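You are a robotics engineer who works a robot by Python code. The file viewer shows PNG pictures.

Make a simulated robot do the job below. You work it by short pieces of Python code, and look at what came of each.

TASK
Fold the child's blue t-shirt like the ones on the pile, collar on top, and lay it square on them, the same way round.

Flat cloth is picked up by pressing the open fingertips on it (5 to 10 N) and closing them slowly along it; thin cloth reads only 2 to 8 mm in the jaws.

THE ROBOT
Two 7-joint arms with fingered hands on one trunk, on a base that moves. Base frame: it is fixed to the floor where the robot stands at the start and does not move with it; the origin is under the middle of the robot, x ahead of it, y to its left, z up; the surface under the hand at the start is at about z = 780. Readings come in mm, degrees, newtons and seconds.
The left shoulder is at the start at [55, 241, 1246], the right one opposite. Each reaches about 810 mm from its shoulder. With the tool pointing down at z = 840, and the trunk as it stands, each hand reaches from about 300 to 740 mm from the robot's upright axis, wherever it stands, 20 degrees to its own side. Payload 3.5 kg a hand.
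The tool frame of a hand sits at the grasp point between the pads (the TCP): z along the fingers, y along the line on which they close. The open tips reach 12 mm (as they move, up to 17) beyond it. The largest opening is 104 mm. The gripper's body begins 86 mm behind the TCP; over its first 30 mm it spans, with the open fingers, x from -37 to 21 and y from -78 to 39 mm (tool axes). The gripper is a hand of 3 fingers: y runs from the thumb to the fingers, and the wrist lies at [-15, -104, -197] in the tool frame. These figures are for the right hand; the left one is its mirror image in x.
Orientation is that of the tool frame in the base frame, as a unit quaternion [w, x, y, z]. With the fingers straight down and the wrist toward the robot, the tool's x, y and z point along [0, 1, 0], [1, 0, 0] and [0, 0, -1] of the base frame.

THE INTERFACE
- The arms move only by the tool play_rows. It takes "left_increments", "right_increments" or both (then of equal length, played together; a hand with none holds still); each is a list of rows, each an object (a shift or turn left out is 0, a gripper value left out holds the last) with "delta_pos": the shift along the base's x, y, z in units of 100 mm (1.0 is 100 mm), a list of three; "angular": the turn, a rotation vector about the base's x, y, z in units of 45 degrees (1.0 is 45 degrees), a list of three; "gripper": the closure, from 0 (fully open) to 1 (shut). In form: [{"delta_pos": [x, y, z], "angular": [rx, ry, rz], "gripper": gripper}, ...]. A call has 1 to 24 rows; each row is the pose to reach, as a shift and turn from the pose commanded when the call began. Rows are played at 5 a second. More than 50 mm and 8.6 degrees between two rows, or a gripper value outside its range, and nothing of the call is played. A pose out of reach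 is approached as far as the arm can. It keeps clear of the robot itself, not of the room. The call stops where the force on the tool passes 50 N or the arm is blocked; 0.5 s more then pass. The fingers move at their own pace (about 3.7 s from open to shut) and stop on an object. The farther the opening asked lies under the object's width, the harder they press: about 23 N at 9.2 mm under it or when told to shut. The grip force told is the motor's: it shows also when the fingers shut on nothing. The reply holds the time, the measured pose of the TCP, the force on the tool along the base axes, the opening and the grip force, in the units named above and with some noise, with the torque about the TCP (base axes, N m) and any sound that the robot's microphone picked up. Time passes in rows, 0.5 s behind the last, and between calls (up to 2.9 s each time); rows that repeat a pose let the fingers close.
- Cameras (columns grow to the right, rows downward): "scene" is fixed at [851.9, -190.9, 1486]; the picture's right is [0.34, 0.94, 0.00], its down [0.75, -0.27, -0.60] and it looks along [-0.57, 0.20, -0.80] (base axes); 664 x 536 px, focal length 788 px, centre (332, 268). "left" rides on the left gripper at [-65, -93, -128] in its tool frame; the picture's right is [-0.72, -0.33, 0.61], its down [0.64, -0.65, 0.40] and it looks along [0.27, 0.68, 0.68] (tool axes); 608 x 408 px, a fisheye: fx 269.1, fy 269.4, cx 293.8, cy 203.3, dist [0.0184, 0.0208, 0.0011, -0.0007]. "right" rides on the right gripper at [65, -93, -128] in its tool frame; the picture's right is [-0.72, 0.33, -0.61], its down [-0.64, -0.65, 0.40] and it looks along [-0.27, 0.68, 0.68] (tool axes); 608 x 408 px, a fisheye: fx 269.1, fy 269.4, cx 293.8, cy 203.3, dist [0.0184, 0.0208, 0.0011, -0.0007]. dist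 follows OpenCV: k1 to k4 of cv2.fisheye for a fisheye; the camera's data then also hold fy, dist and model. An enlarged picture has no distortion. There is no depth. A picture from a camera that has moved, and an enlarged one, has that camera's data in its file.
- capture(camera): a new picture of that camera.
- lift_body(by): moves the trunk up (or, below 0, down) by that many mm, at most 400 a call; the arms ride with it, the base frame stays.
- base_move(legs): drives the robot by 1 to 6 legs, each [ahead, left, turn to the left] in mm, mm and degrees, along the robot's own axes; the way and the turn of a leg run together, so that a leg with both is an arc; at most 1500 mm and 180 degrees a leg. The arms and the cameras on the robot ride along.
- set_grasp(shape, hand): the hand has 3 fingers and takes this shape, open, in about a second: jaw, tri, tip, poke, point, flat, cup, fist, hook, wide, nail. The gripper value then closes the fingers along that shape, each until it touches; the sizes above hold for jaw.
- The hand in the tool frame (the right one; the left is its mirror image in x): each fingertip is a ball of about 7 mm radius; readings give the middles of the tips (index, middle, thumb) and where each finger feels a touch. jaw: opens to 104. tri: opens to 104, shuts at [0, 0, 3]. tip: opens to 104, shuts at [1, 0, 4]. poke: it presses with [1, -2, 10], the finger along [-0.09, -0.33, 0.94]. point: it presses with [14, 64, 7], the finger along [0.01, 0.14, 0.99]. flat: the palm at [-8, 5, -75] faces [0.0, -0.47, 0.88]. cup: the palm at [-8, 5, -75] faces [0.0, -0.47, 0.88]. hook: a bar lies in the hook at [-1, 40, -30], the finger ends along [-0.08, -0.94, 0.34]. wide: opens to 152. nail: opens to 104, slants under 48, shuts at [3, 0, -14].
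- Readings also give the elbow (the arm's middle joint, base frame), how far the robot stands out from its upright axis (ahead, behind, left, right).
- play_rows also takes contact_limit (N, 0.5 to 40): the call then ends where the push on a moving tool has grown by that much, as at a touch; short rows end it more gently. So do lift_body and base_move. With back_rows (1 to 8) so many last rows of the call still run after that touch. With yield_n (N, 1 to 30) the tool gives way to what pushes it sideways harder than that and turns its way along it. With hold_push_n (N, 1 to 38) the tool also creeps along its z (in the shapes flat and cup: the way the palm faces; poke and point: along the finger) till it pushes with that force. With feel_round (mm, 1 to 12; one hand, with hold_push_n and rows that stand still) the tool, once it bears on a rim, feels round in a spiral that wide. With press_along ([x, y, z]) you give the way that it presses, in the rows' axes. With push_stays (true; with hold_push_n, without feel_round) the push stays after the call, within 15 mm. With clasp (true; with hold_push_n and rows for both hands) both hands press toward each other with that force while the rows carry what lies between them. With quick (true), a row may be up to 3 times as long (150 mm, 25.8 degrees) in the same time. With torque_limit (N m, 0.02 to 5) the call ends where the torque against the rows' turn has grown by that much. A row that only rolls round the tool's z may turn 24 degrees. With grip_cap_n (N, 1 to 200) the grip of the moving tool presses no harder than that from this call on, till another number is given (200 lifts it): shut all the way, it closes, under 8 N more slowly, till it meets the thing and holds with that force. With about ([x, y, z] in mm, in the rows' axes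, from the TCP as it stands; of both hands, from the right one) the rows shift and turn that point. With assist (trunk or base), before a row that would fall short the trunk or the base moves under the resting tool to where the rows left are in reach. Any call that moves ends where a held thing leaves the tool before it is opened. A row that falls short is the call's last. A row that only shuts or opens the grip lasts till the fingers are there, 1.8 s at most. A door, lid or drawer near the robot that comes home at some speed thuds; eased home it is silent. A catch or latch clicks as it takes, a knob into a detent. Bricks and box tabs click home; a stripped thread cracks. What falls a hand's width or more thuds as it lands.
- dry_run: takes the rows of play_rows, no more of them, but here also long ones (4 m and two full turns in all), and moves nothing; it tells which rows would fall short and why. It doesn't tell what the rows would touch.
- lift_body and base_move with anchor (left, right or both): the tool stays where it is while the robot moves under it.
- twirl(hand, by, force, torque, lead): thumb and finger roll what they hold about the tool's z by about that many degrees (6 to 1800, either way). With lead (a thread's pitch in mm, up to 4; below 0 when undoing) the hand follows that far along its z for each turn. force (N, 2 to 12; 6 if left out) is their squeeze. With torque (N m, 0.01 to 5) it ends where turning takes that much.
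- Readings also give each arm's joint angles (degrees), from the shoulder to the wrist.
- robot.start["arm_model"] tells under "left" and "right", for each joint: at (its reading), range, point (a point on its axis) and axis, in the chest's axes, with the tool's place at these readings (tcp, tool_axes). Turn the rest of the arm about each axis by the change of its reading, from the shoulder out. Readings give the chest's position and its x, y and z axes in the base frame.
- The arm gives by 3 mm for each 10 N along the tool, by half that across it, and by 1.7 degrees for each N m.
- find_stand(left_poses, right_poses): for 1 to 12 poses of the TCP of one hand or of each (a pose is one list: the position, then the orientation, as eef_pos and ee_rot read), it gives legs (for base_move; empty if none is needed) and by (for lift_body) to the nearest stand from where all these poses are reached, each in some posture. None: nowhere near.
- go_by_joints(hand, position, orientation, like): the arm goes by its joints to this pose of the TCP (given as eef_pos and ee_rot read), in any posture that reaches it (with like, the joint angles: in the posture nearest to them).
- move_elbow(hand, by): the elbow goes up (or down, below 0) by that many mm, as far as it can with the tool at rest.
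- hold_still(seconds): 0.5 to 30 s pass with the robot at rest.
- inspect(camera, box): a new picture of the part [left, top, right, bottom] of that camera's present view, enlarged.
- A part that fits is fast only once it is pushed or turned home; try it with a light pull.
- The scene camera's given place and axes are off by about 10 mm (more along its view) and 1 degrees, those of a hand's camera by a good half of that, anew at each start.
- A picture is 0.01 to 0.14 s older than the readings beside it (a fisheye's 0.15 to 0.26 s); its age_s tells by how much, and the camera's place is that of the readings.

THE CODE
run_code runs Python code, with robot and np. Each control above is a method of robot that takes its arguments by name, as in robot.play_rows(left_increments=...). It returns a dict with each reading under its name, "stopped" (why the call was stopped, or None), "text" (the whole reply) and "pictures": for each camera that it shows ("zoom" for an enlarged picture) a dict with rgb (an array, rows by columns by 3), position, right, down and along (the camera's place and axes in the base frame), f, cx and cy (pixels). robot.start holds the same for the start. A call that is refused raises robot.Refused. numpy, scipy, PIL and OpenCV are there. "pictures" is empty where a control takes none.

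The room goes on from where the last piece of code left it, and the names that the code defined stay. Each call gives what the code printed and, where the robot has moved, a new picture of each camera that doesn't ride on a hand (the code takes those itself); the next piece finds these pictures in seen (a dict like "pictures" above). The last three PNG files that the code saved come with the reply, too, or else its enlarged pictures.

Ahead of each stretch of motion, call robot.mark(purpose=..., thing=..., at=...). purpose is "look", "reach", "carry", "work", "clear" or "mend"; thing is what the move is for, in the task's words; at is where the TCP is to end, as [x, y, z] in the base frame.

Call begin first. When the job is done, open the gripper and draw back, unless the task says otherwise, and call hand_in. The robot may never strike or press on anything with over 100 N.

Request:
begin()

```text
The code runs in /workdir/runs/start0.
t: 0.0
left_eef_pos: [468.2, 66.7, 1041.1]
left_ee_rot: [0.001, 0.707, 0.707, -0.001]
left_wrist_force: [0.0, 0.0, 0.0]
left_ft_torque: [0.0, 0.0, 0.0]
left_finger_gap: 103.7
left_grip_force: 0.1
left_shape: jaw
left_fingertips: [[-5.5, 58.5, 3.2], [11.0, 58.9, 3.6], [0.9, -58.5, 2.0]]
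left_joint angles: [82.5, 27.6, -77.5, 118.3, 45.3, -98.0, 82.4]
left_elbow: [329.0, 355.0, 1189.0]
right_eef_pos: [362.5, -342.4, 1026.9]
right_ee_rot: [-0.001, 0.707, 0.708, -0.002]
right_wrist_force: [0.0, 0.0, 0.0]
right_ft_torque: [0.0, 0.0, 0.0]
right_finger_gap: 103.7
right_grip_force: 0.0
right_shape: jaw
right_fingertips: [[5.8, 57.9, 2.9], [-11.5, 59.0, 3.4], [-0.6, -58.7, 1.9]]
right_joint angles: [-2.0, 56.4, 18.7, 143.7, 52.1, -92.3, 34.4]
right_elbow: [61.0, -497.0, 1084.0]
trunk travel left (down, up): [-342.0, 412.0]
robot x, y, heading: [0.7, -0.8, -0.4]
stands out: [540.0, 240.0, 420.0, 570.0]
chest position: [34.7, -0.0, 1247.7]
chest axes: [[0.9953, 0.0, -0.0964], [0.0, 1.0, 0.0], [0.0964, 0.0, 0.9953]]
at 0 s; pictures: scene
```

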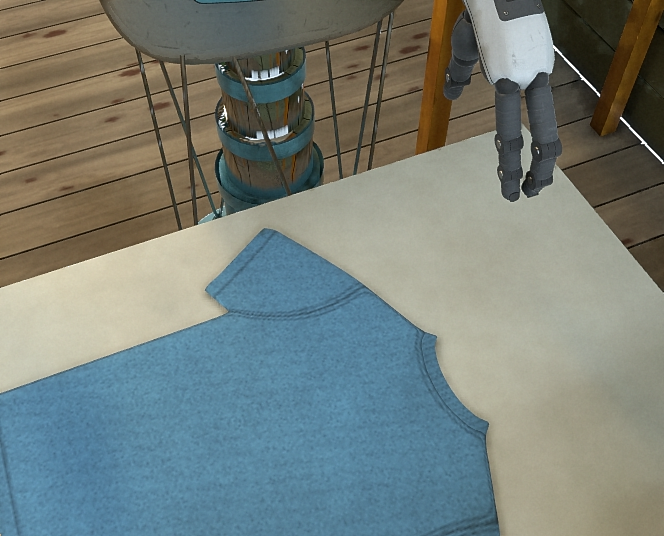

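```python
import numpy as np, cv2
from PIL import Image
print(robot.start.keys())
print(robot.start['arm_model'])
pl=robot.capture(camera='left'); pr=robot.capture(camera='right')
for n,p in (('left',pl),('right',pr)):
    q=p['pictures'][n]
    print({k:v for k,v in q.items() if k!='rgb'})
    Image.fromarray(q['rgb']).resize((1216,816),Image.LANCZOS).save(n+'.png')
print({k:v for k,v in robot.start['pictures']['scene'].items() if k!='rgb'})
```

```text
dict_keys(['stopped', 'text', 't', 'left_eef_pos', 'left_ee_rot', 'left_wrist_force', 'left_ft_torque', 'left_finger_gap', 'left_grip_force', 'left_shape', 'left_fingertips', 'left_joint angles', 'left_elbow', 'right_eef_pos', 'right_ee_rot', 'right_wrist_force', 'right_ft_torque', 'right_finger_gap', 'right_grip_force', 'right_shape', 'right_fingertips', 'right_joint angles', 'right_elbow', 'trunk travel left (down, up)', 'robot x, y, heading', 'stands out', 'chest position', 'chest axes', 'pictures', 'arm_model'])
{'left': {'at': [82.54, 27.56, -77.53, 118.28, 45.3, -97.97, 82.41], 'range': [[-66.0, 170.0], [-23.0, 147.0], [-147.0, 147.0], [2.0, 144.0], [-164.0, 164.0], [-115.0, 115.0], [-172.0, 172.0]], 'point': [[20.0, 173.5, 0.0], [20.0, 240.5, 0.0], [99.5, 282.4, -10.4], [298.8, 355.2, -30.3], [327.7, 267.7, -14.0], [328.3, 81.9, 22.3], [365.5, 81.9, -18.2]], 'axis': [[0.0, -1.0, 0.0], [0.1299, 0.0, 0.9915], [-0.879, -0.4627, 0.1151], [-0.0277, -0.1915, -0.9811], [-0.0028, 0.9815, -0.1915], [-0.73, -0.1329, -0.6704], [-0.6765, 0.0006, 0.7365]], 'slides': [False, False, False, False, False, False, False], 'tcp': [451.4, 66.6, -163.9], 'tool_axes': [[-0.0003, 1.0, -0.001], [0.9953, 0.0003, 0.097], [0.097, -0.001, -0.9953]]}, 'right': {'at': [-1.99, 56.39, 18.72, 143.7, 52.12, -92.34, 34.4], 'range': [[-66.0, 170.0],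 [-23.0, 147.0], [-147.0, 147.0], [2.0, 144.0], [-164.0, 164.0], [-115.0, 115.0], [-172.0, 172.0]], 'point': [[20.0, -173.5, 0.0], [20.0, -240.5, 0.0], [18.3, -315.9, -50.1], [41.7, -496.8, -160.1], [115.3, -464.7, -112.0], [225.3, -357.5, -1.4], [262.3, -357.5, -42.1]], 'axis': [[0.0, -1.0, 0.0], [-0.9994, 0.0, 0.0347], [-0.0192, -0.8328, -0.5532], [-0.2933, -0.5242, 0.7995], [0.5814, 0.5661, 0.5844], [0.419, -0.824, 0.3813], [0.6731, 0.0001, -0.7395]], 'slides': [False, False, False, False, False, False, False], 'tcp': [347.5, -342.5, -188.1], 'tool_axes': [[-0.0015, 1.0, -0.0013], [0.9957, 0.0016, 0.0925], [0.0926, -0.0011, -0.9957]]}}
{'position': array([ 375.7,    1.6, 1168.9]), 'right': array([-0.3242, -0.7217, -0.6117]), 'down': array([-0.6531,  0.6384, -0.4073]), 'along': array([ 0.6844,  0.2675, -0.6783]), 'f': 269.1, 'cx': 293.8, 'cy': 203.3, 'fy': 269.4, 'dist': array([ 0.0184,  0.0208,  0.0011, -0.0007]), 'model': 'fisheye', 'age_s': 0.223}
{'position': array([ 270. , -276.6, 1156. ]), 'right': array([ 0.3299, -0.7164,  0.6148]), 'down': array([-0.652 , -0.6439, -0.4004]), 'along': array([ 0.6826, -0.2688, -0.6796]), 'f': 269.1, 'cx': 293.8, 'cy': 203.3, 'fy': 269.4, 'dist': array([ 0.0184,  0.0208,  0.0011, -0.0007]), 'model': 'fisheye', 'age_s': 0.194}
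{'position': array([ 851.9, -190.9, 1486. ]), 'right': array([0.3373, 0.9414, 0.    ]), 'down': array([ 0.7498, -0.2687, -0.6047]), 'along': array([-0.5692,  0.204 , -0.7965]), 'f': 787.8, 'cx': 332.0, 'cy': 268.0, 'age_s': 0.035}
at 0 s; pictures: left.png, right.png
```

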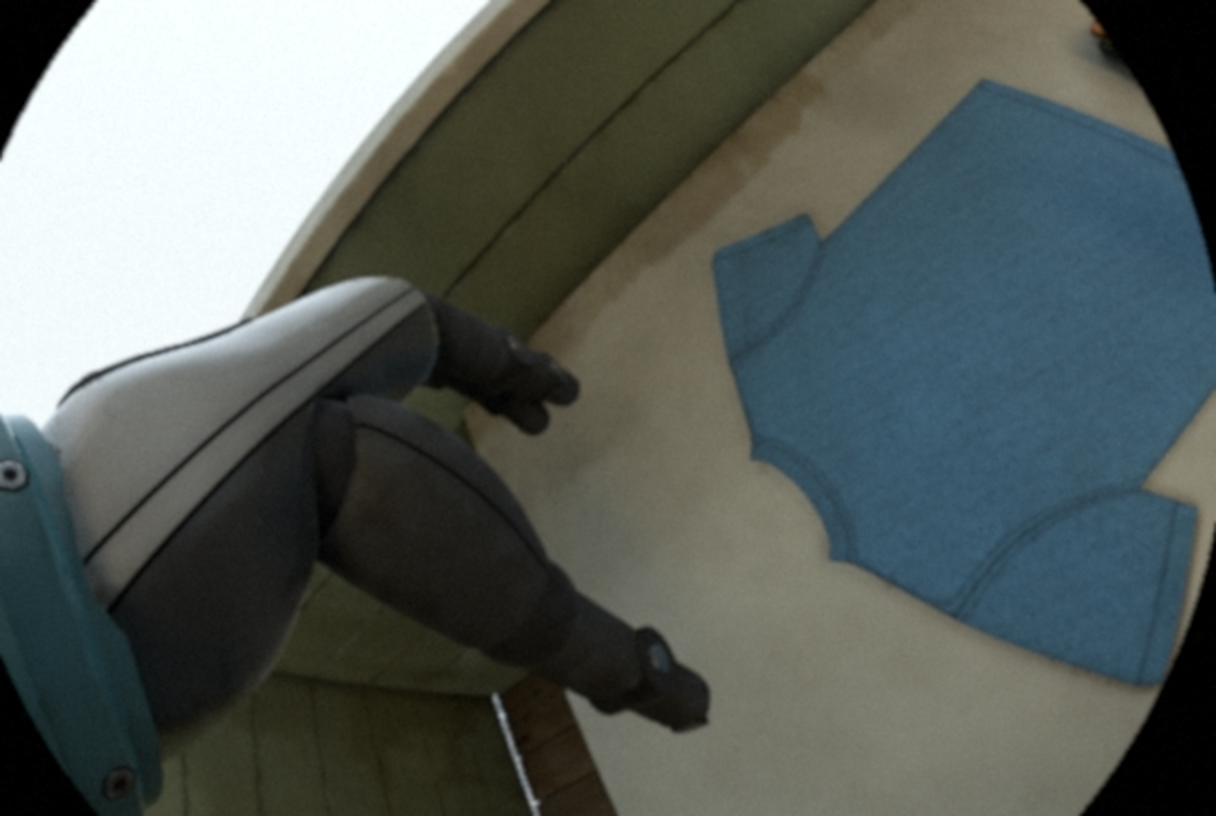

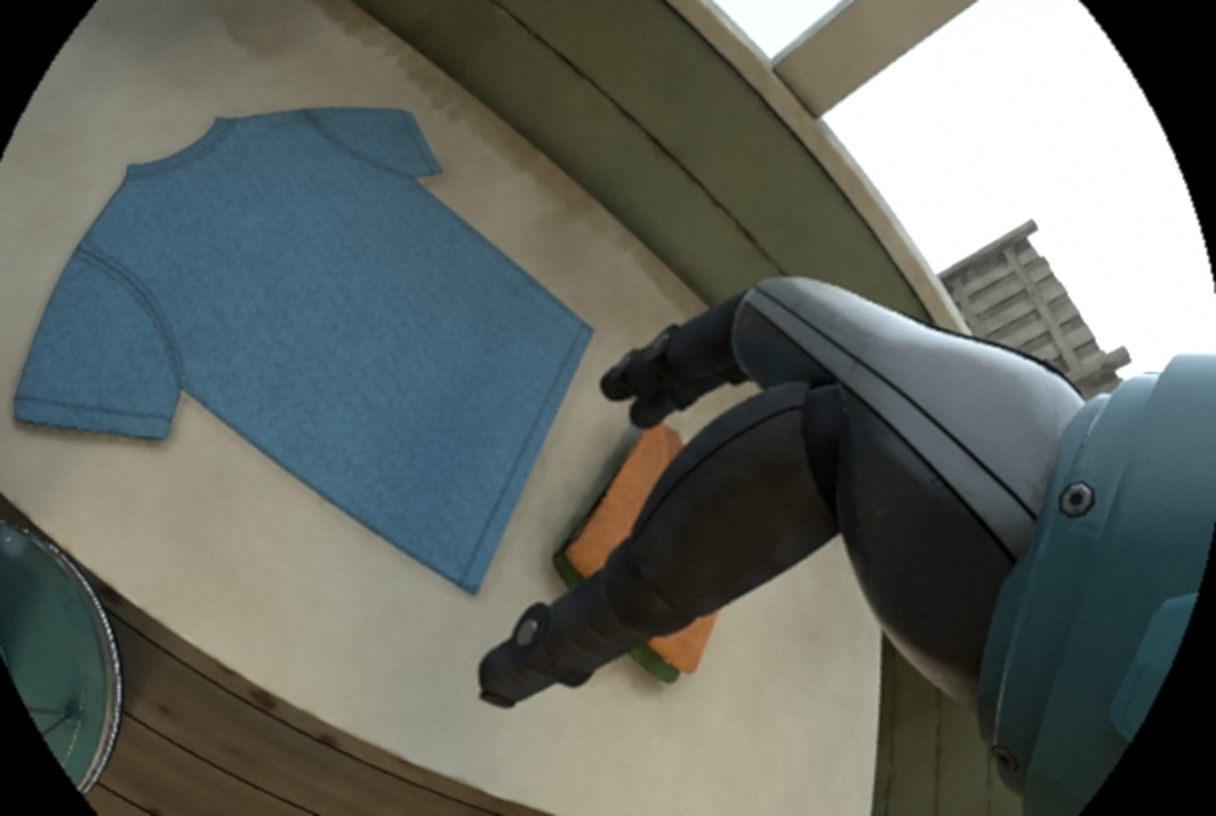

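```python
from scipy.spatial.transform import Rotation as Rot
def proj(cam,P):
    P=np.asarray(P,float); d=P-cam['position']
    x=d@cam['right']; y=d@cam['down']; z=d@cam['along']
    if cam.get('model')=='fisheye':
        r=np.hypot(x,y); th=np.arctan2(r,z); k=cam['dist']
        td=th*(1+k[0]*th**2+k[1]*th**4+k[2]*th**6+k[3]*th**8)
        s=td/np.maximum(r,1e-9)
        u=cam['cx']+cam['f']*x*s; v=cam['cy']+cam['fy']*y*s
        u=np.where(th<1.5,u,-1e4)
    else:
        u=cam['cx']+cam['f']*x/z; v=cam['cy']+cam.get('fy',cam['f'])*y/z
        u=np.where(z>0,u,-1e4)
    return np.stack([u,v],-1)
def ray(cam,u,v):
    a=(u-cam['cx'])/cam['f']; b=(v-cam['cy'])/cam.get('fy',cam['f'])
    if cam.get('model')=='fisheye':
        td=np.hypot(a,b); k=cam['dist']; th=td
        for i in range(30): th=td/(1+k[0]*th**2+k[1]*th**4+k[2]*th**6+k[3]*th**8)
        d=np.array([a/td*np.sin(th),b/td*np.sin(th),np.cos(th)])
    else: d=np.array([a,b,1.])
    w=d[0]*cam['right']+d[1]*cam['down']+d[2]*cam['along']
    return w/np.linalg.norm(w)
def hit(cam,u,v,z=780):
    w=ray(cam,u,v); return cam['position']+w*(z-cam['position'][2])/w[2]
def ortho(cam,z=780,xr=(200,950),yr=(-800,350),s=1.0,grid=True,name=None,gain=1.0):
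    # up = +x, left = +y
    xs=np.arange(xr[1],xr[0],-1/s); ys=np.arange(yr[1],yr[0],-1/s)
    Y,X=np.meshgrid(ys,xs); P=np.stack([X,Y,np.full_like(X,z)],-1)
    uv=proj(cam,P).astype(np.float32)
    im=cv2.remap(cam['rgb'],uv[...,0],uv[...,1],cv2.INTER_CUBIC)
    im=np.clip(im*gain,0,255).astype(np.uint8)
    if grid:
        o=im.copy(); st=100 if s<1.5 else 50
        for x in range(int(np.ceil(xr[0]/st))*st,xr[1],st):
            r=int(round((xr[1]-x)*s)); cv2.line(o,(0,r),(im.shape[1],r),(255,255,255),1); cv2.putText(im,str(x),(2,r-2),0,0.45,(255,255,0),1);cv2.putText(o,str(x),(2,r-2),0,0.45,(255,255,0),1)
        for y in range(int(np.ceil(yr[0]/st))*st,yr[1],st):
            c=int(round((yr[1]-y)*s)); cv2.line(o,(c,0),(c,im.shape[0]),(255,255,255),1); cv2.putText(im,str(y),(c+2,12),0,0.45,(255,255,0),1);cv2.putText(o,str(y),(c+2,12),0,0.45,(255,255,0),1)
        im=cv2.addWeighted(im,0.7,o,0.3,0)
    if name: Image.fromarray(im).save(name)
    return im
L0=pl['pictures']['left']; R0=pr['pictures']['right']; S0=robot.start['pictures']['scene']
ortho(L0,name='a.png',gain=1.4);ortho(R0,name='b.png',gain=1.2);ortho(S0,name='c.png');
```

```text
at 0 s; pictures: a.png, b.png, c.png
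```

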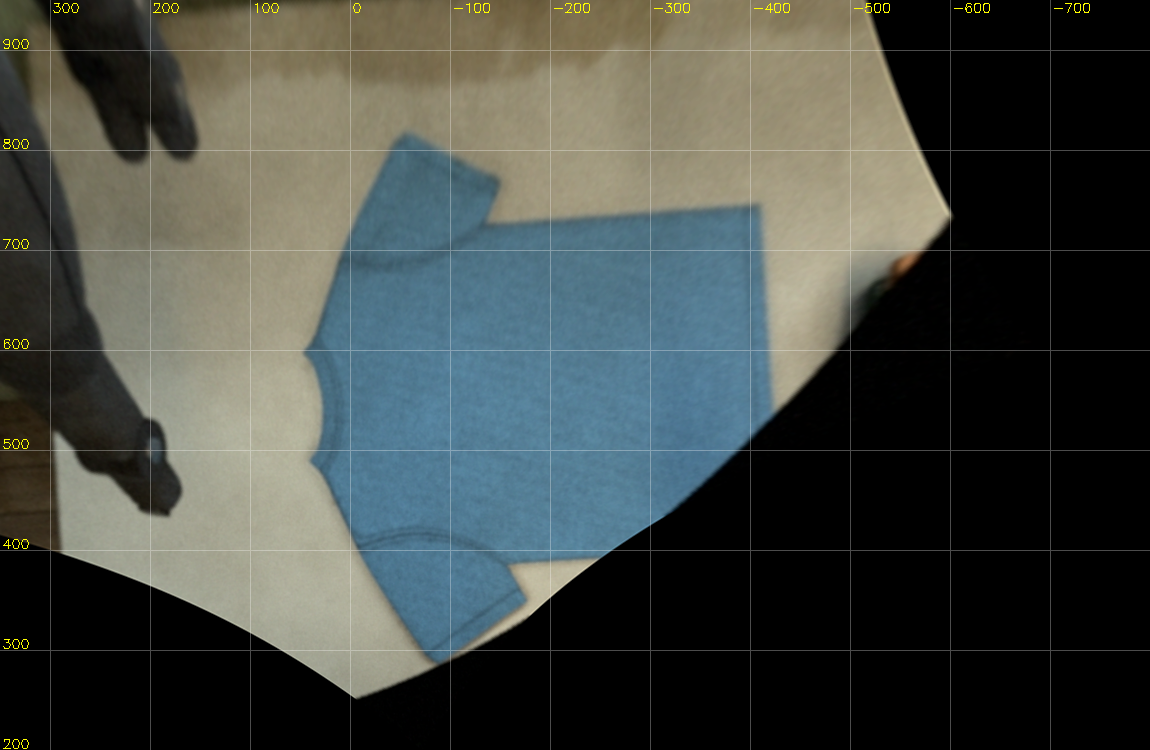

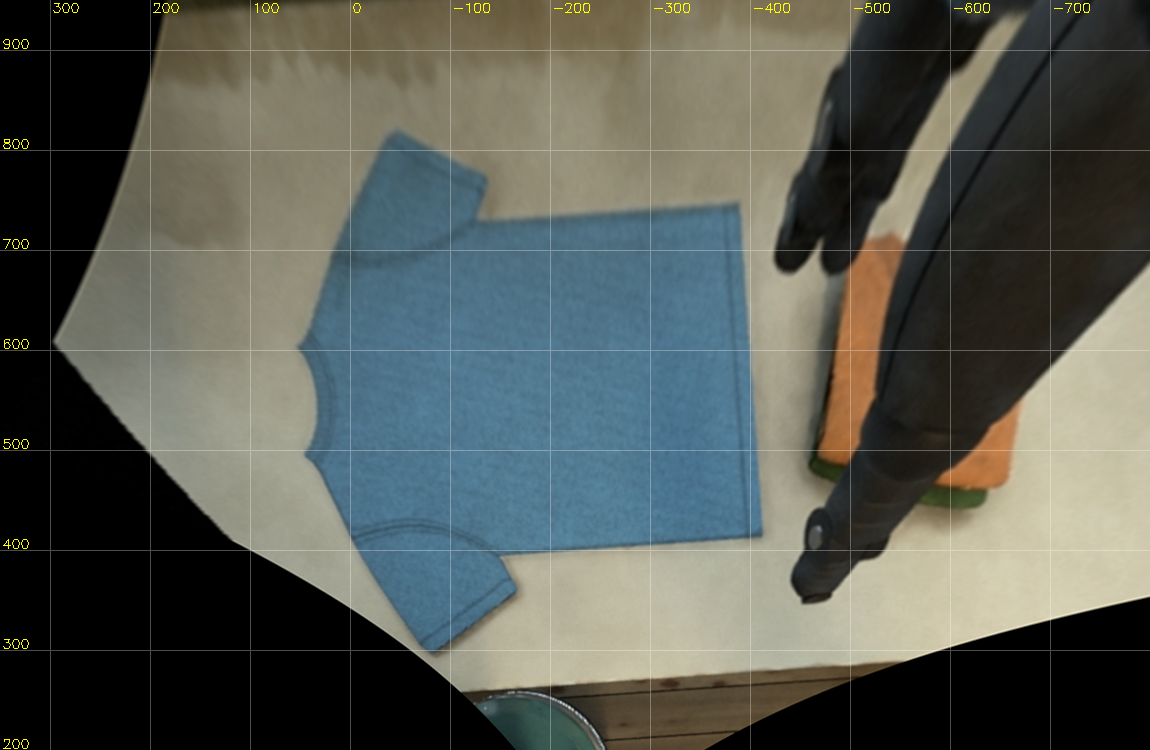

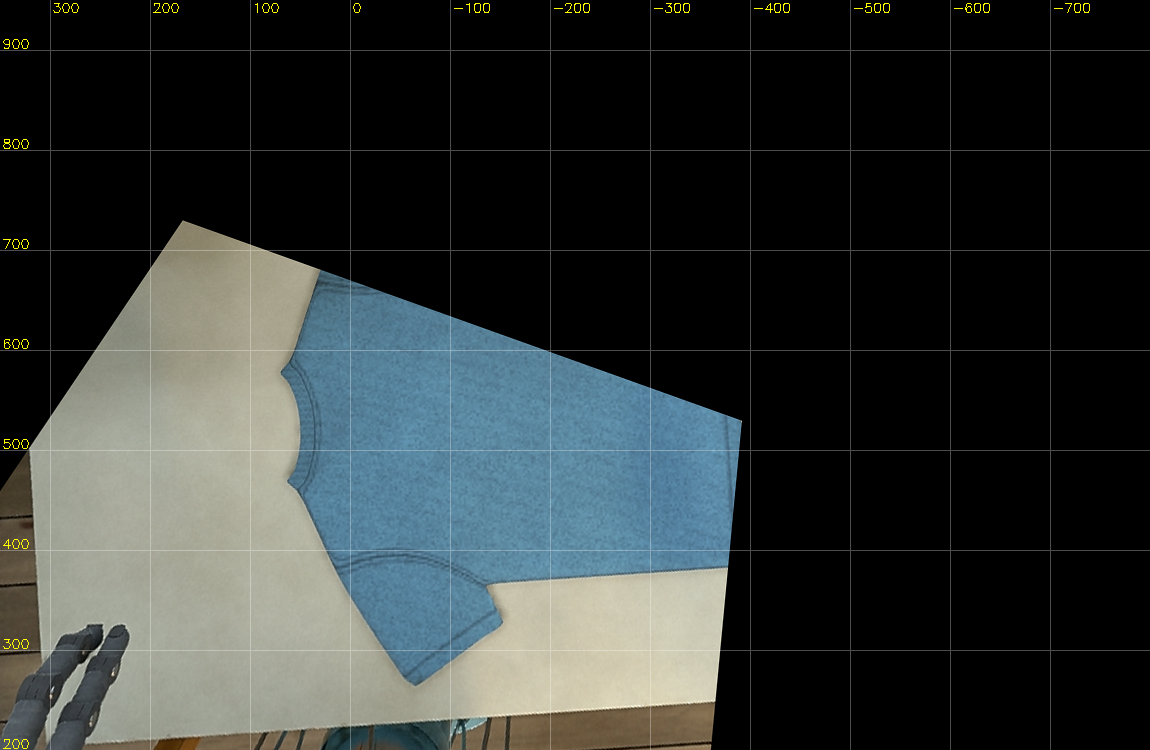

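```python
z1=robot.inspect(camera='right',box=[255,190,395,360])['pictures']['zoom']
z2=robot.inspect(camera='scene',box=[380,310,540,450])['pictures']['zoom']
z3=robot.inspect(camera='left',box=[500,0,600,80])['pictures']['zoom']
print(z1['rgb'].shape,{k:v for k,v in z1.items() if k!='rgb'})
```

```text
(608, 608, 3) {'position': array([ 270. , -276.6, 1156. ]), 'right': array([ 0.3299, -0.7164,  0.6148]), 'down': array([-0.652 , -0.6439, -0.4004]), 'along': array([ 0.6826, -0.2688, -0.6796]), 'f': 826.2, 'cx': 188.2, 'cy': 42.6, 'age_s': 0.194}
at 0 s; pictures: 004_zoom.png, 005_zoom.png, 006_zoom.png
```

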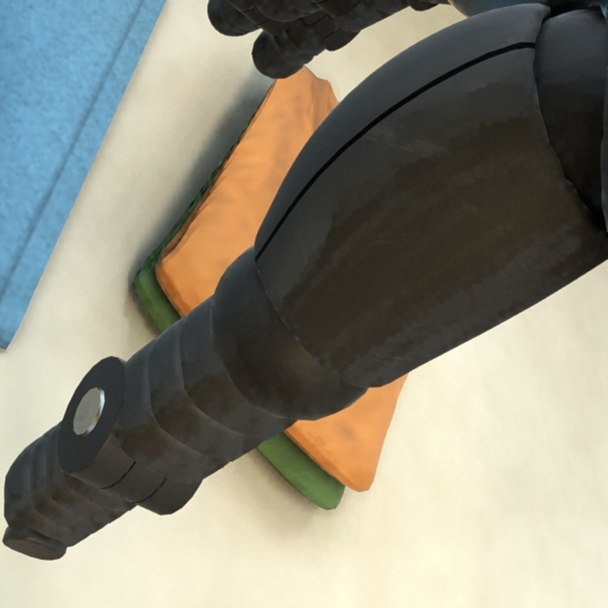

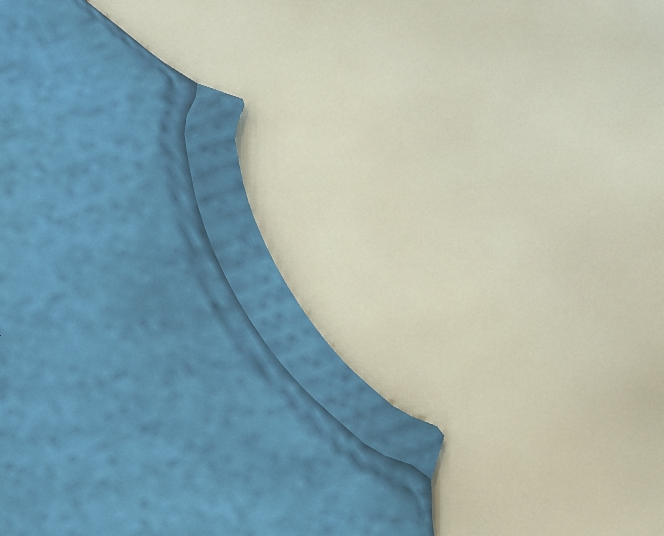

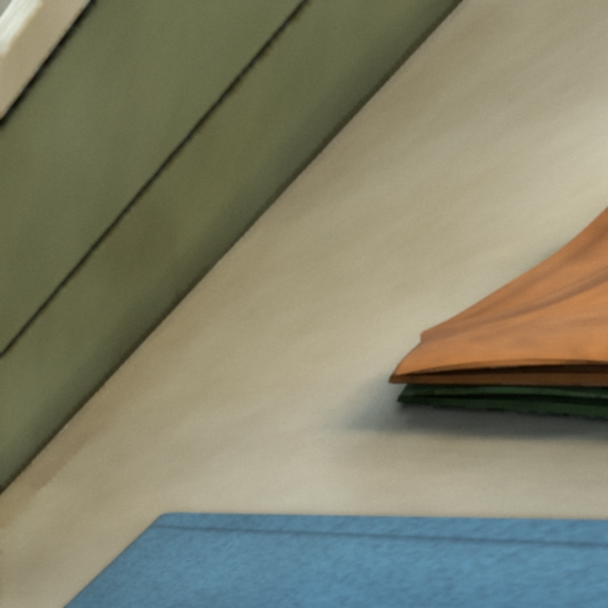

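```python
zs=[]
for b in ([540,0,608,70],[560,20,608,110]):
    try:
        z=robot.inspect(camera='left',box=b)['pictures']['zoom']; zs.append(z)
        print({k:v for k,v in z.items() if k!='rgb'})
    except Exception as e: print(e)
print({k:v for k,v in z3.items() if k!='rgb'})
```

```text
{'position': array([ 375.7,    1.6, 1168.9]), 'right': array([-0.3242, -0.7217, -0.6117]), 'down': array([-0.6531,  0.6384, -0.4073]), 'along': array([ 0.6844,  0.2675, -0.6783]), 'f': 433.3, 'cx': -321.5, 'cy': 929.1, 'age_s': 0.223}
{'position': array([ 375.7,    1.6, 1168.9]), 'right': array([-0.3242, -0.7217, -0.6117]), 'down': array([-0.6531,  0.6384, -0.4073]), 'along': array([ 0.6844,  0.2675, -0.6783]), 'f': 374.9, 'cx': -196.2, 'cy': 803.9, 'age_s': 0.223}
{'position': array([ 375.7,    1.6, 1168.9]), 'right': array([-0.3242, -0.7217, -0.6117]), 'down': array([-0.6531,  0.6384, -0.4073]), 'along': array([ 0.6844,  0.2675, -0.6783]), 'f': 395.6, 'cx': -240.5, 'cy': 848.2, 'age_s': 0.223}
at 0 s; pictures: 007_zoom.png, 008_zoom.png
```

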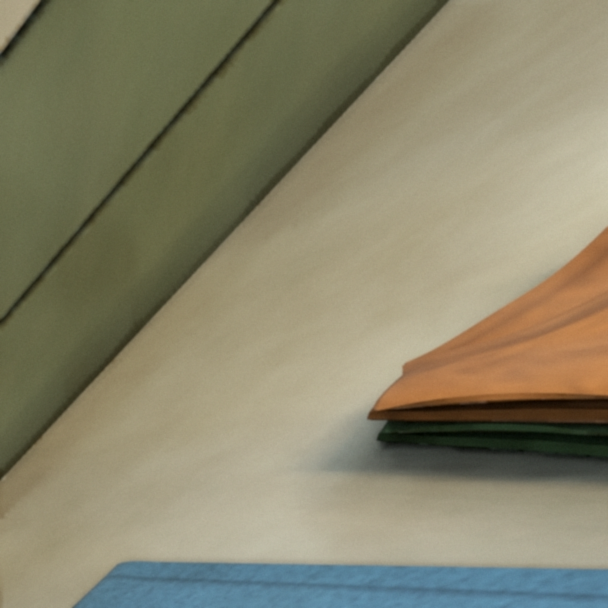

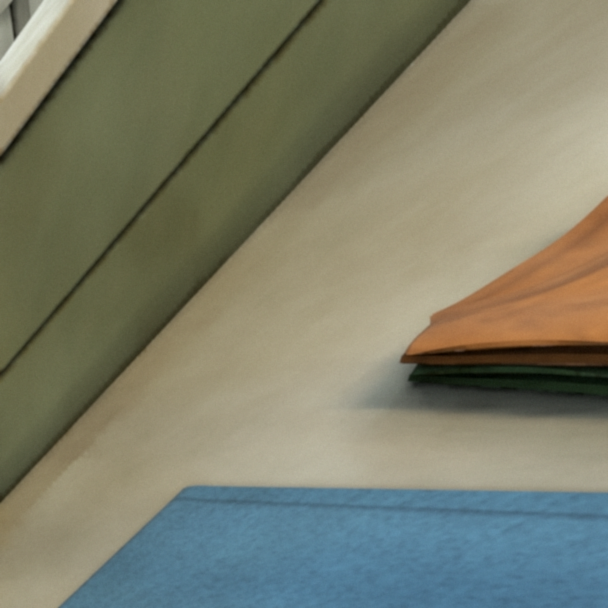

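```python
RD=Rot.from_matrix(np.array([[0,1,0],[1,0,0],[0,0,-1]],float).T)
def ori(yaw=0,pitch=0,roll=0):
    # pitch>0: fingers swing toward the wrist side (toward robot at yaw 0)
    return Rot.from_euler('z',yaw,degrees=True)*Rot.from_euler('y',pitch,degrees=True)*Rot.from_euler('x',roll,degrees=True)*RD
def q(R): x,y,z,w=R.as_quat(); return [w,x,y,z]
def fromq(a): return Rot.from_quat([a[1],a[2],a[3],a[0]])
def pose(p,R): return [float(a) for a in list(p)+q(R)]
for nm,Lp,Rp in [('near',[pose((324,-102,795),ori(4)),pose((618,-82,810),ori(4,35))],[pose((428,-386,795),ori(4)),pose((553,-377,810),ori(4,35))]),
                 ('far',[pose((793,-70,795),ori(4)),pose((498,-90,810),ori(4,-35))],[pose((728,-365,795),ori(4)),pose((603,-374,810),ori(4,-35))]),
                 ('both',[pose((324,-102,795),ori(4)),pose((618,-82,810),ori(4,35)),pose((793,-70,795),ori(4))],[pose((428,-386,795),ori(4)),pose((553,-377,810),ori(4,35)),pose((728,-365,795),ori(4))])]:
    r=robot.find_stand(left_poses=Lp,right_poses=Rp); print(nm,r if r is None else {k:v for k,v in r.items() if k in('legs','by','text')})
```

```text
near {'text': 'legs: [[150.0, -300.0, 0.0]]\nby: 0.0', 'legs': [[150.0, -300.0, 0.0]], 'by': 0.0}
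far {'text': 'legs: [[150.0, -300.0, 0.0]]\nby: -100.0', 'legs': [[150.0, -300.0, 0.0]], 'by': -100.0}
both {'text': 'legs: [[150.0, -300.0, 0.0]]\nby: 0.0', 'legs': [[150.0, -300.0, 0.0]], 'by': 0.0}
at 0 s; pictures: scene
```

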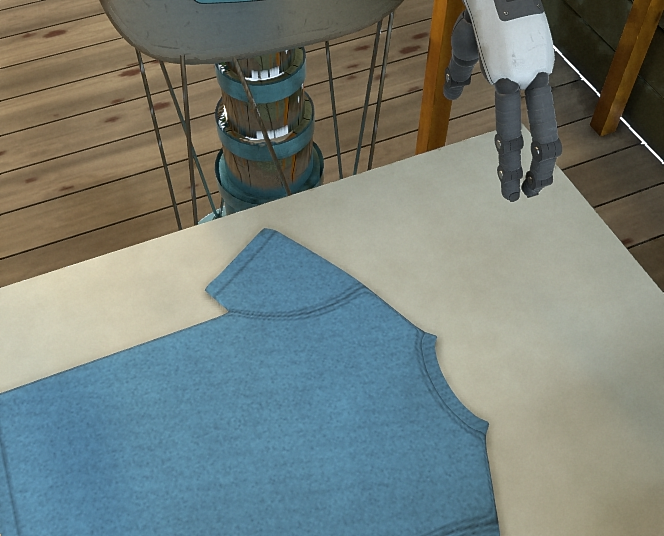

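```python
from scipy.optimize import least_squares
AM=robot.start['arm_model']
def fk(h,ang):
    m=AM[h]; R=np.eye(3); t=np.zeros(3); pts=[]
    for i in range(7):
        a=np.array(m['axis'][i]); a=a/np.linalg.norm(a); p=np.array(m['point'][i])
        pts.append(R@p+t)
        Ri=Rot.from_rotvec(a*np.radians(ang[i]-m['at'][i])).as_matrix()
        t=t+R@(p-Ri@p); R=R@Ri
    return R@np.array(m['tcp'])+t, R@np.array(m['tool_axes']).T, np.array(pts)
def chest(bx,by,hd=0,dz=0,pitch=5.53,cx=34):
    Rz=Rot.from_euler('z',hd,degrees=True).as_matrix()
    return np.array([bx,by,0])+Rz@np.array([cx,0,1247.7+dz]), Rz@Rot.from_euler('y',pitch,degrees=True).as_matrix()
def ik(h,p,R,ch,seed=None):
    c,C=ch; pc=C.T@(np.array(p)-c); Rc=C.T@R.as_matrix()
    rg=np.array(AM[h]['range']); seed=np.array(AM[h]['at'] if seed is None else seed,float)
    def f(a):
        t,M,_=fk(h,a)
        return np.r_[t-pc, 200*Rot.from_matrix(M@Rc.T).as_rotvec(), 0.02*(a-seed)]
    s=least_squares(f,np.clip(seed,rg[:,0]+3,rg[:,1]-3),bounds=(rg[:,0]+2,rg[:,1]-2),max_nfev=60)
    e=s.fun; pts=fk(h,s.x)[2]@C.T+c
    return s.x,np.linalg.norm(e[:3]),np.degrees(np.linalg.norm(e[3:6])/200),pts
for h in('left','right'):
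    t,M,pts=fk(h,AM[h]['at']); print(np.linalg.norm(pts[3]-pts[1]),np.linalg.norm(pts[5]-pts[3]),M.T@(pts[5]-t))
for bx,by,dz in [(0,-240,0),(60,-240,0),(60,-240,-100),(90,-240,-100)]:
    print('stand',bx,by,dz); ch=chest(bx,by,0,dz)
    for h,ps in(('left',[((324,-102,795),ori(4)),((618,-82,810),ori(4,35)),((793,-70,795),ori(4)),((498,-90,810),ori(4,-35))]),('right',[((428,-386,795),ori(4)),((553,-377,810),ori(4,35)),((728,-365,795),ori(4)),((603,-374,810),ori(4,-35))])):
        for p,R in ps:
            a,e,er,pts=ik(h,p,R,ch,seed=[20,40,0,90,0,-30,0]); print(' ',h,p,round(e),round(er),a.round(),pts[3].round())
```

```text
302.9911219821465 279.8747934344927 [  15.15073 -104.45544 -197.28086]
302.9729195819323 279.8198348938117 [ -15.05941 -104.42879 -197.19641]
stand 0 -240 0
  left (324, -102, 795) 0 0 [-19.   1. -21. 126. -22. -68.  23.] [-45.  -7. 959.]
  left (618, -82, 810) 23 7 [ 71.  -2. -46.  11.  41. -65.  16.] [ 336.  -31. 1139.]
  left (793, -70, 795) 79 11 [ 66.  -2. -34.  11.  10. -24.  28.] [ 328.  -26. 1119.]
  left (498, -90, 810) 0 0 [ -6. -19.   1.  98. -19. -13.   0.] [ 23. -99. 961.]
  right (428, -386, 795) 0 0 [  3.   6. -19. 111.  -5. -70.  17.] [  66. -504.  944.]
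  right (553, -377, 810) 0 0 [ 60.  -6. -13.  28.   7. -81.   8.] [ 314. -442. 1095.]
  right (728, -365, 795) 36 6 [ 65.  -5. -38.  11.  19. -28.  18.] [ 324. -436. 1116.]
  right (603, -374, 810) 0 0 [ 15.  -9.  -3.  76. -12. -15.   4.] [ 131. -431.  957.]
stand 60 -240 0
  left (324, -102, 795) 0 0 [-32.   1. -22. 132. -27. -62.  24.] [-47.  -8. 989.]
  left (618, -82, 810) 0 0 [ 60.  -5.  -6.  29.   1. -81.  12.] [ 374.  -30. 1093.]
  left (793, -70, 795) 35 6 [ 65.  -3. -24.  11.   5. -29.  24.] [ 386.  -29. 1116.]
  left (498, -90, 810) 0 0 [-18. -19.  -1. 107. -16. -11.  -2.] [  26. -101.  974.]
  right (428, -386, 795) 0 0 [ -8.   8. -20. 121.  -9. -70.  18.] [  68. -510.  948.]
  right (553, -377, 810) 0 0 [ 41.  -3. -14.  64.   5. -97.  10.] [ 310. -456. 1016.]
  right (728, -365, 795) 0 0 [ 57.  -7. -11.  26.  -2. -41.  11.] [ 364. -438. 1080.]
  right (603, -374, 810) 0 0 [  3.  -9.  -5.  90. -13. -17.   4.] [ 130. -432.  947.]
stand 60 -240 -100
  left (324, -102, 795) 26 5 [-18.   3. -36. 142. -36. -91.  27.] [ 14.   0. 860.]
  left (618, -82, 810) 0 0 [  59.   -3.   -9.   52.    5. -103.   14.] [372. -21. 988.]
  left (793, -70, 795) 9 2 [ 76.  -2. -40.  11.  25. -42.  21.] [ 404.  -31. 1065.]
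  left (498, -90, 810) 0 0 [-17. -11. -13. 127. -29. -35.  14.] [ 24. -62. 863.]
  right (428, -386, 795) 0 0 [  0.   8. -22. 136.  -7. -93.  18.] [ 112. -514.  845.]
  right (553, -377, 810) 0 0 [  47.    3.  -22.   77.   18. -113.   19.] [ 335. -485.  939.]
  right (728, -365, 795) 0 0 [ 54.  -2. -19.  55.   5. -65.  14.] [ 356. -462.  965.]
  right (603, -374, 810) 0 0 [  5.  -2. -13. 109. -15. -39.  13.] [ 141. -464.  844.]
stand 90 -240 -100
  left (324, -102, 795) 34 7 [-23.   7. -44. 142. -45. -89.  34.] [ 19.  17. 870.]
  left (618, -82, 810) 0 0 [  51.   -2.  -10.   66.    6. -110.   15.] [380. -16. 956.]
  left (793, -70, 795) 0 0 [ 63.  -2. -14.  37.   1. -57.  17.] [ 412.  -18. 1005.]
  left (498, -90, 810) 0 0 [-24. -12. -14. 131. -29. -31.  12.] [ 22. -70. 878.]
  right (428, -386, 795) 0 0 [ -6.   9. -23. 141.  -9. -92.  18.] [ 111. -515.  847.]
  right (553, -377, 810) 0 0 [  47.   12.  -33.   87.   32. -113.   31.] [ 358. -529.  937.]
  right (728, -365, 795) 0 0 [ 47.   0. -20.  68.   4. -71.  15.] [ 364. -471.  937.]
  right (603, -374, 810) 0 0 [ -0.  -2. -14. 115. -17. -39.  13.] [ 142. -465.  843.]
at 0 s; pictures: none, as the robot has not moved
```

```python
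z=robot.inspect(camera='scene',box=[60,0,460,300])['pictures']['zoom']
z=robot.inspect(camera='right',box=[0,220,200,408])['pictures']['zoom']
for uv in [(130,48),(250,60),(380,15),(270,50)]:
    print(uv,[hit(S0,*uv,z=zz).round() for zz in (800,900,1000,1100)])
for uv in [(178,225),(218,212),(341,177),(370,168),(270,205),(290,192)]:
    print(uv,[hit(S0,*uv,z=zz).round() for zz in (300,500,700)])
```

```text
(130, 48) [array([ -94., -150.,  800.]), array([  44., -156.,  900.]), array([ 182., -162., 1000.]), array([ 320., -168., 1100.])]
(250, 60) [array([-12.,  -0., 800.]), array([114., -28., 900.]), array([ 240.,  -56., 1000.]), array([ 366.,  -84., 1100.])]
(380, 15) [array([-47., 205., 800.]), array([ 84., 147., 900.]), array([ 215.,   90., 1000.]), array([ 346.,   32., 1100.])]
(270, 50) [array([-24.,  32., 800.]), array([104.,  -1., 900.]), array([ 231.,  -33., 1000.]), array([ 359.,  -66., 1100.])]
(178, 225) [array([-198., -137.,  300.]), array([ -21., -146.,  500.]), array([ 156., -155.,  700.])]
(218, 212) [array([-205.,  -54.,  300.]), array([-27., -77., 500.]), array([ 152., -100.,  700.])]
(341, 177) [array([-212.,  210.,  300.]), array([-33., 143., 500.]), array([147.,  75., 700.])]
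(370, 168) [array([-216.,  276.,  300.]), array([-36., 197., 500.]), array([144., 119., 700.])]
(270, 205) [array([-188.,   49.,  300.]), array([-12.,   9., 500.]), array([163., -32., 700.])]
(290, 192) [array([-208.,   98.,  300.]), array([-29.,  49., 500.]), array([150.,   0., 700.])]
at 0 s; pictures: 013_zoom.png, 014_zoom.png
```

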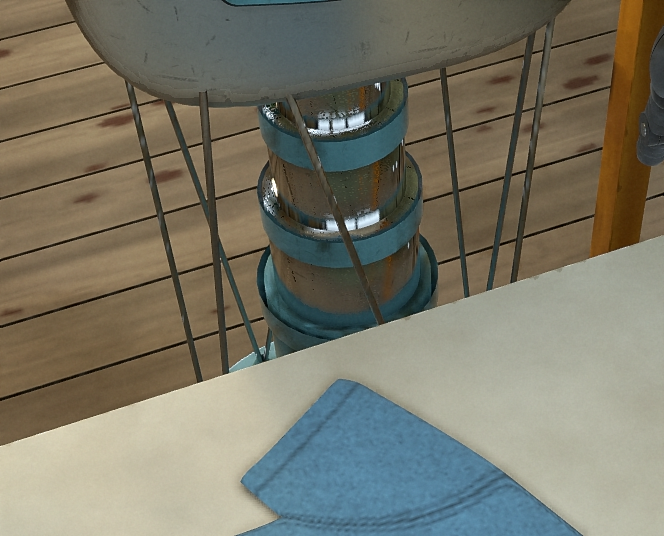

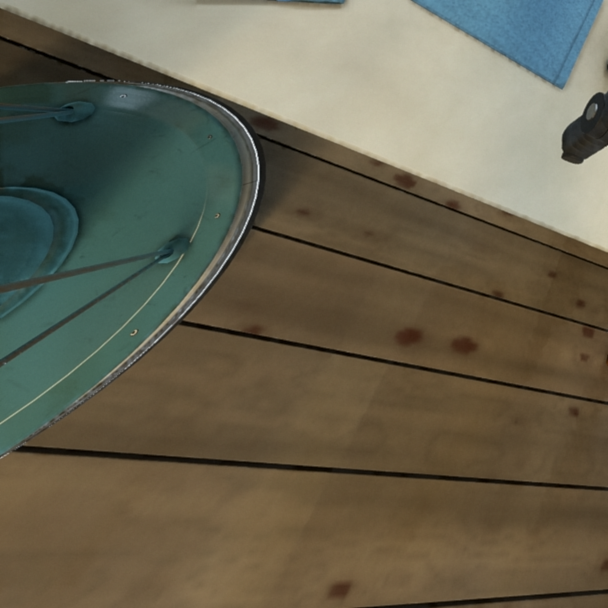

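```python
views=[]  # (hand, picture, readings)
def snap(h,st=None):
    r=robot.capture(camera=h); p=r['pictures'][h]
    return p
views.append(('left',L0,robot.start)); views.append(('right',R0,robot.start))
robot.mark(purpose='reach',thing="blue t-shirt, near sleeve and hem",at=[540,-140,1041])
st=robot.base_move(legs=[[68,-243,4]])
print(st['text'])
L1=snap('left'); R1=snap('right')
views.append(('left',L1,st)); views.append(('right',R1,st))
ortho(L1,name='a.png',gain=1.4);ortho(R1,name='b.png',gain=1.2)
Image.fromarray(np.vstack([L1['rgb'],R1['rgb']])).resize((912,1224),Image.LANCZOS).save('c.png')
```

```text
t: 1.7
left_eef_pos: [539.0, -143.8, 1040.9]
left_ee_rot: [-0.001, 0.68, 0.733, 0.001]
left_wrist_force: [0.2, -0.6, 0.0]
left_ft_torque: [0.08, 0.03, 0.03]
left_finger_gap: 103.7
left_grip_force: 0.0
left_shape: jaw
left_fingertips: [[-5.5, 58.5, 3.2], [11.0, 58.9, 3.6], [0.9, -58.5, 2.0]]
left_joint angles: [82.6, 27.5, -77.5, 118.2, 45.3, -98.0, 82.4]
left_elbow: [378.0, 136.0, 1189.0]
right_eef_pos: [463.8, -559.6, 1025.9]
right_ee_rot: [-0.002, 0.68, 0.733, -0.001]
right_wrist_force: [0.2, -0.4, -0.6]
right_ft_torque: [0.06, -0.02, 0.03]
right_finger_gap: 103.7
right_grip_force: 0.0
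right_shape: jaw
right_fingertips: [[5.8, 57.9, 2.9], [-11.5, 59.0, 3.4], [-0.6, -58.7, 1.9]]
right_joint angles: [-2.0, 56.4, 18.8, 143.6, 52.2, -92.3, 34.4]
right_elbow: [174.0, -734.0, 1084.0]
trunk travel left (down, up): [-342.0, 412.0]
robot x, y, heading: [74.4, -239.9, 4.3]
stands out: [540.0, 240.0, 420.0, 580.0]
chest position: [111.8, -242.7, 1247.7]
chest axes: [[0.9925, 0.0739, -0.0971], [-0.0741, 0.9973, 0.0022], [0.097, 0.005, 0.9953]]
at 2 s; pictures: scene, a.png, b.png, c.png
```

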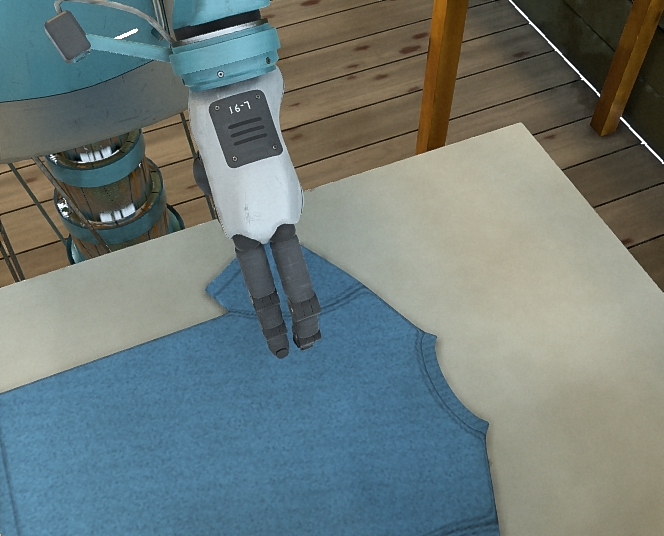

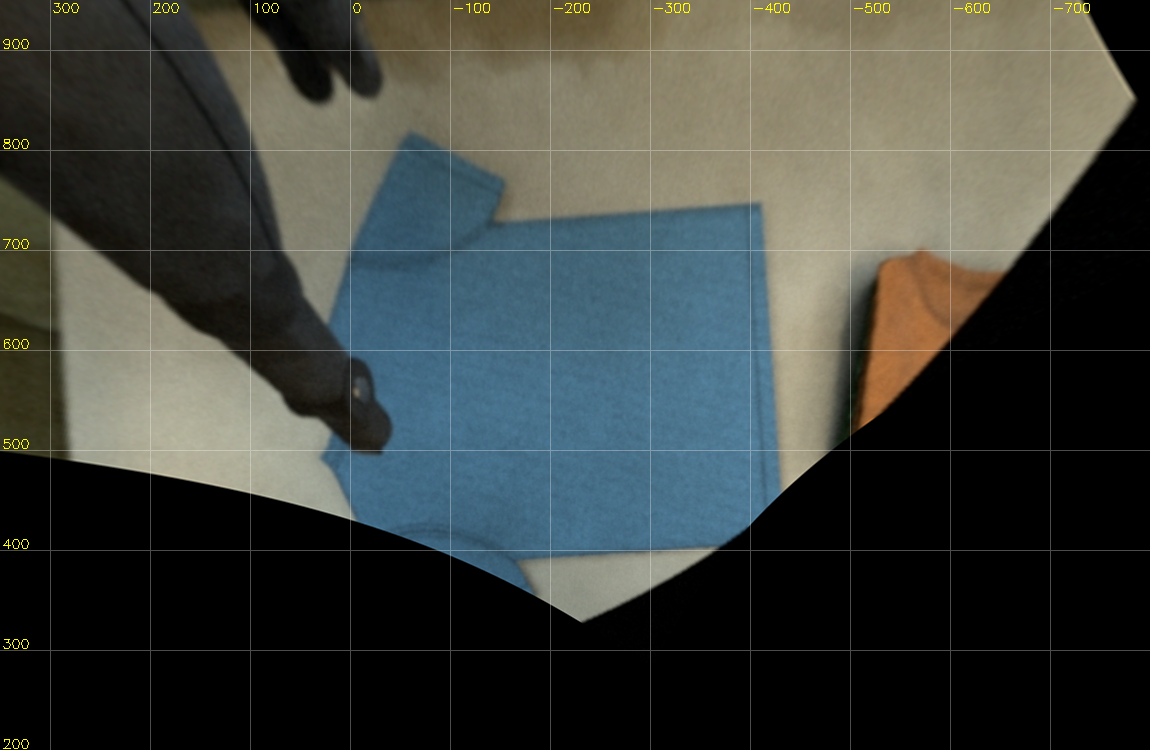

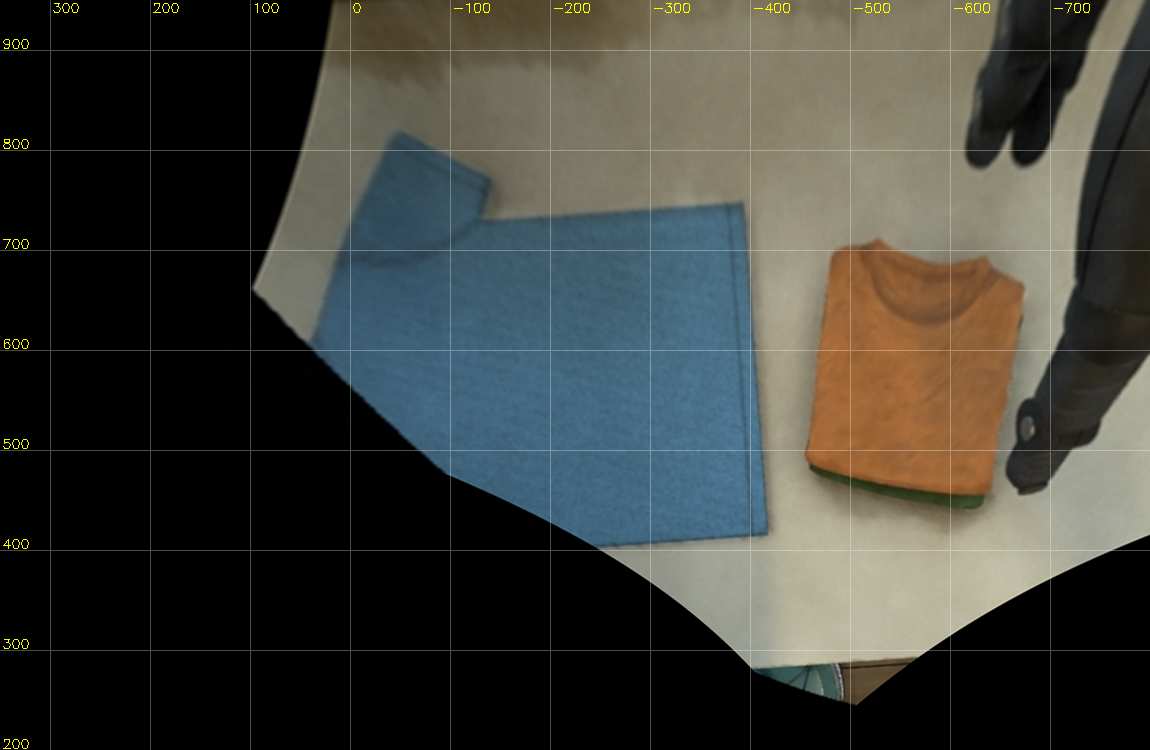

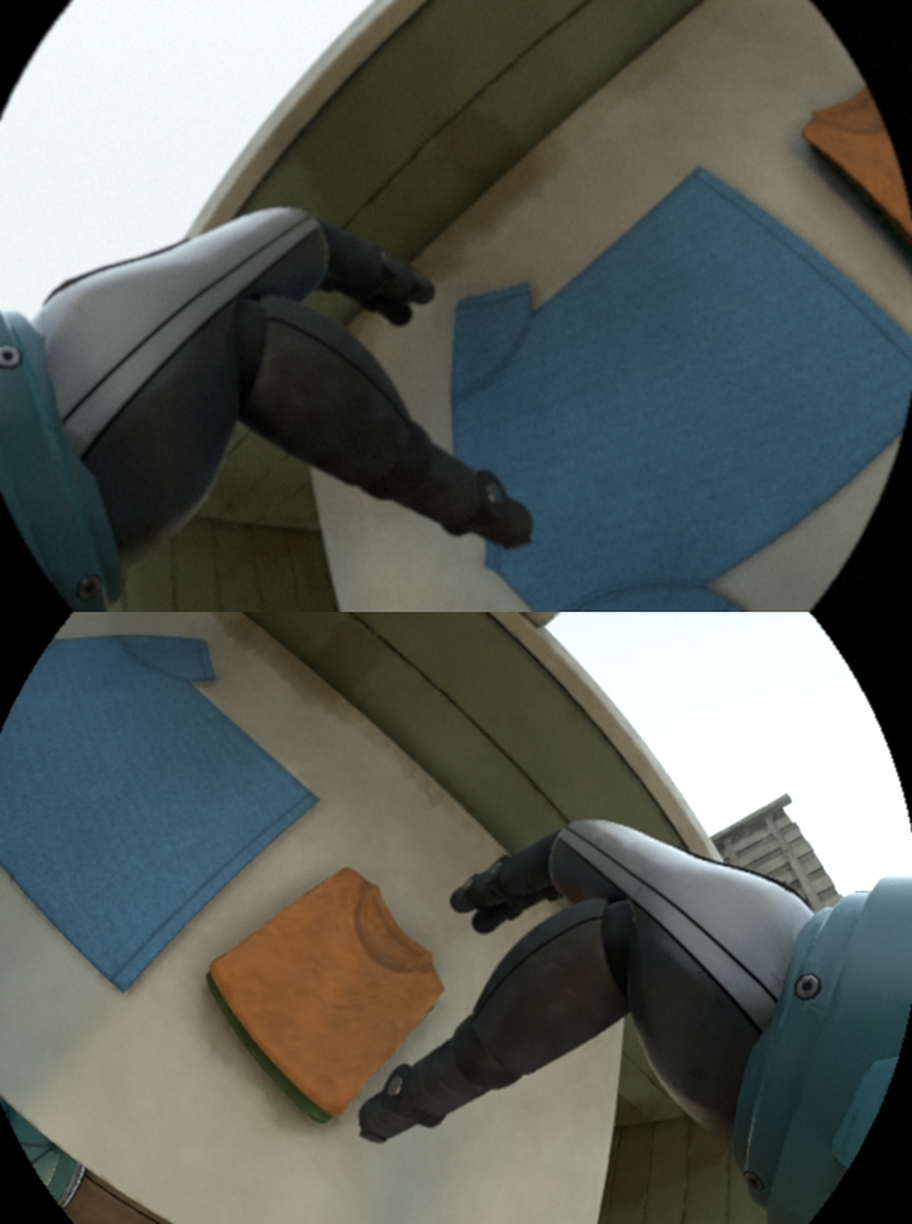

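```python
ZP=robot.inspect(camera='right',box=[125,160,310,350])['pictures']['zoom']
ZPL=robot.inspect(camera='left',box=[510,40,608,190])['pictures']['zoom']
ZS=robot.inspect(camera='scene',box=[220,260,380,400])['pictures']['zoom']
S1=seen['scene']
```

```text
at 2 s; pictures: 019_zoom.png, 020_zoom.png, 021_zoom.png
```

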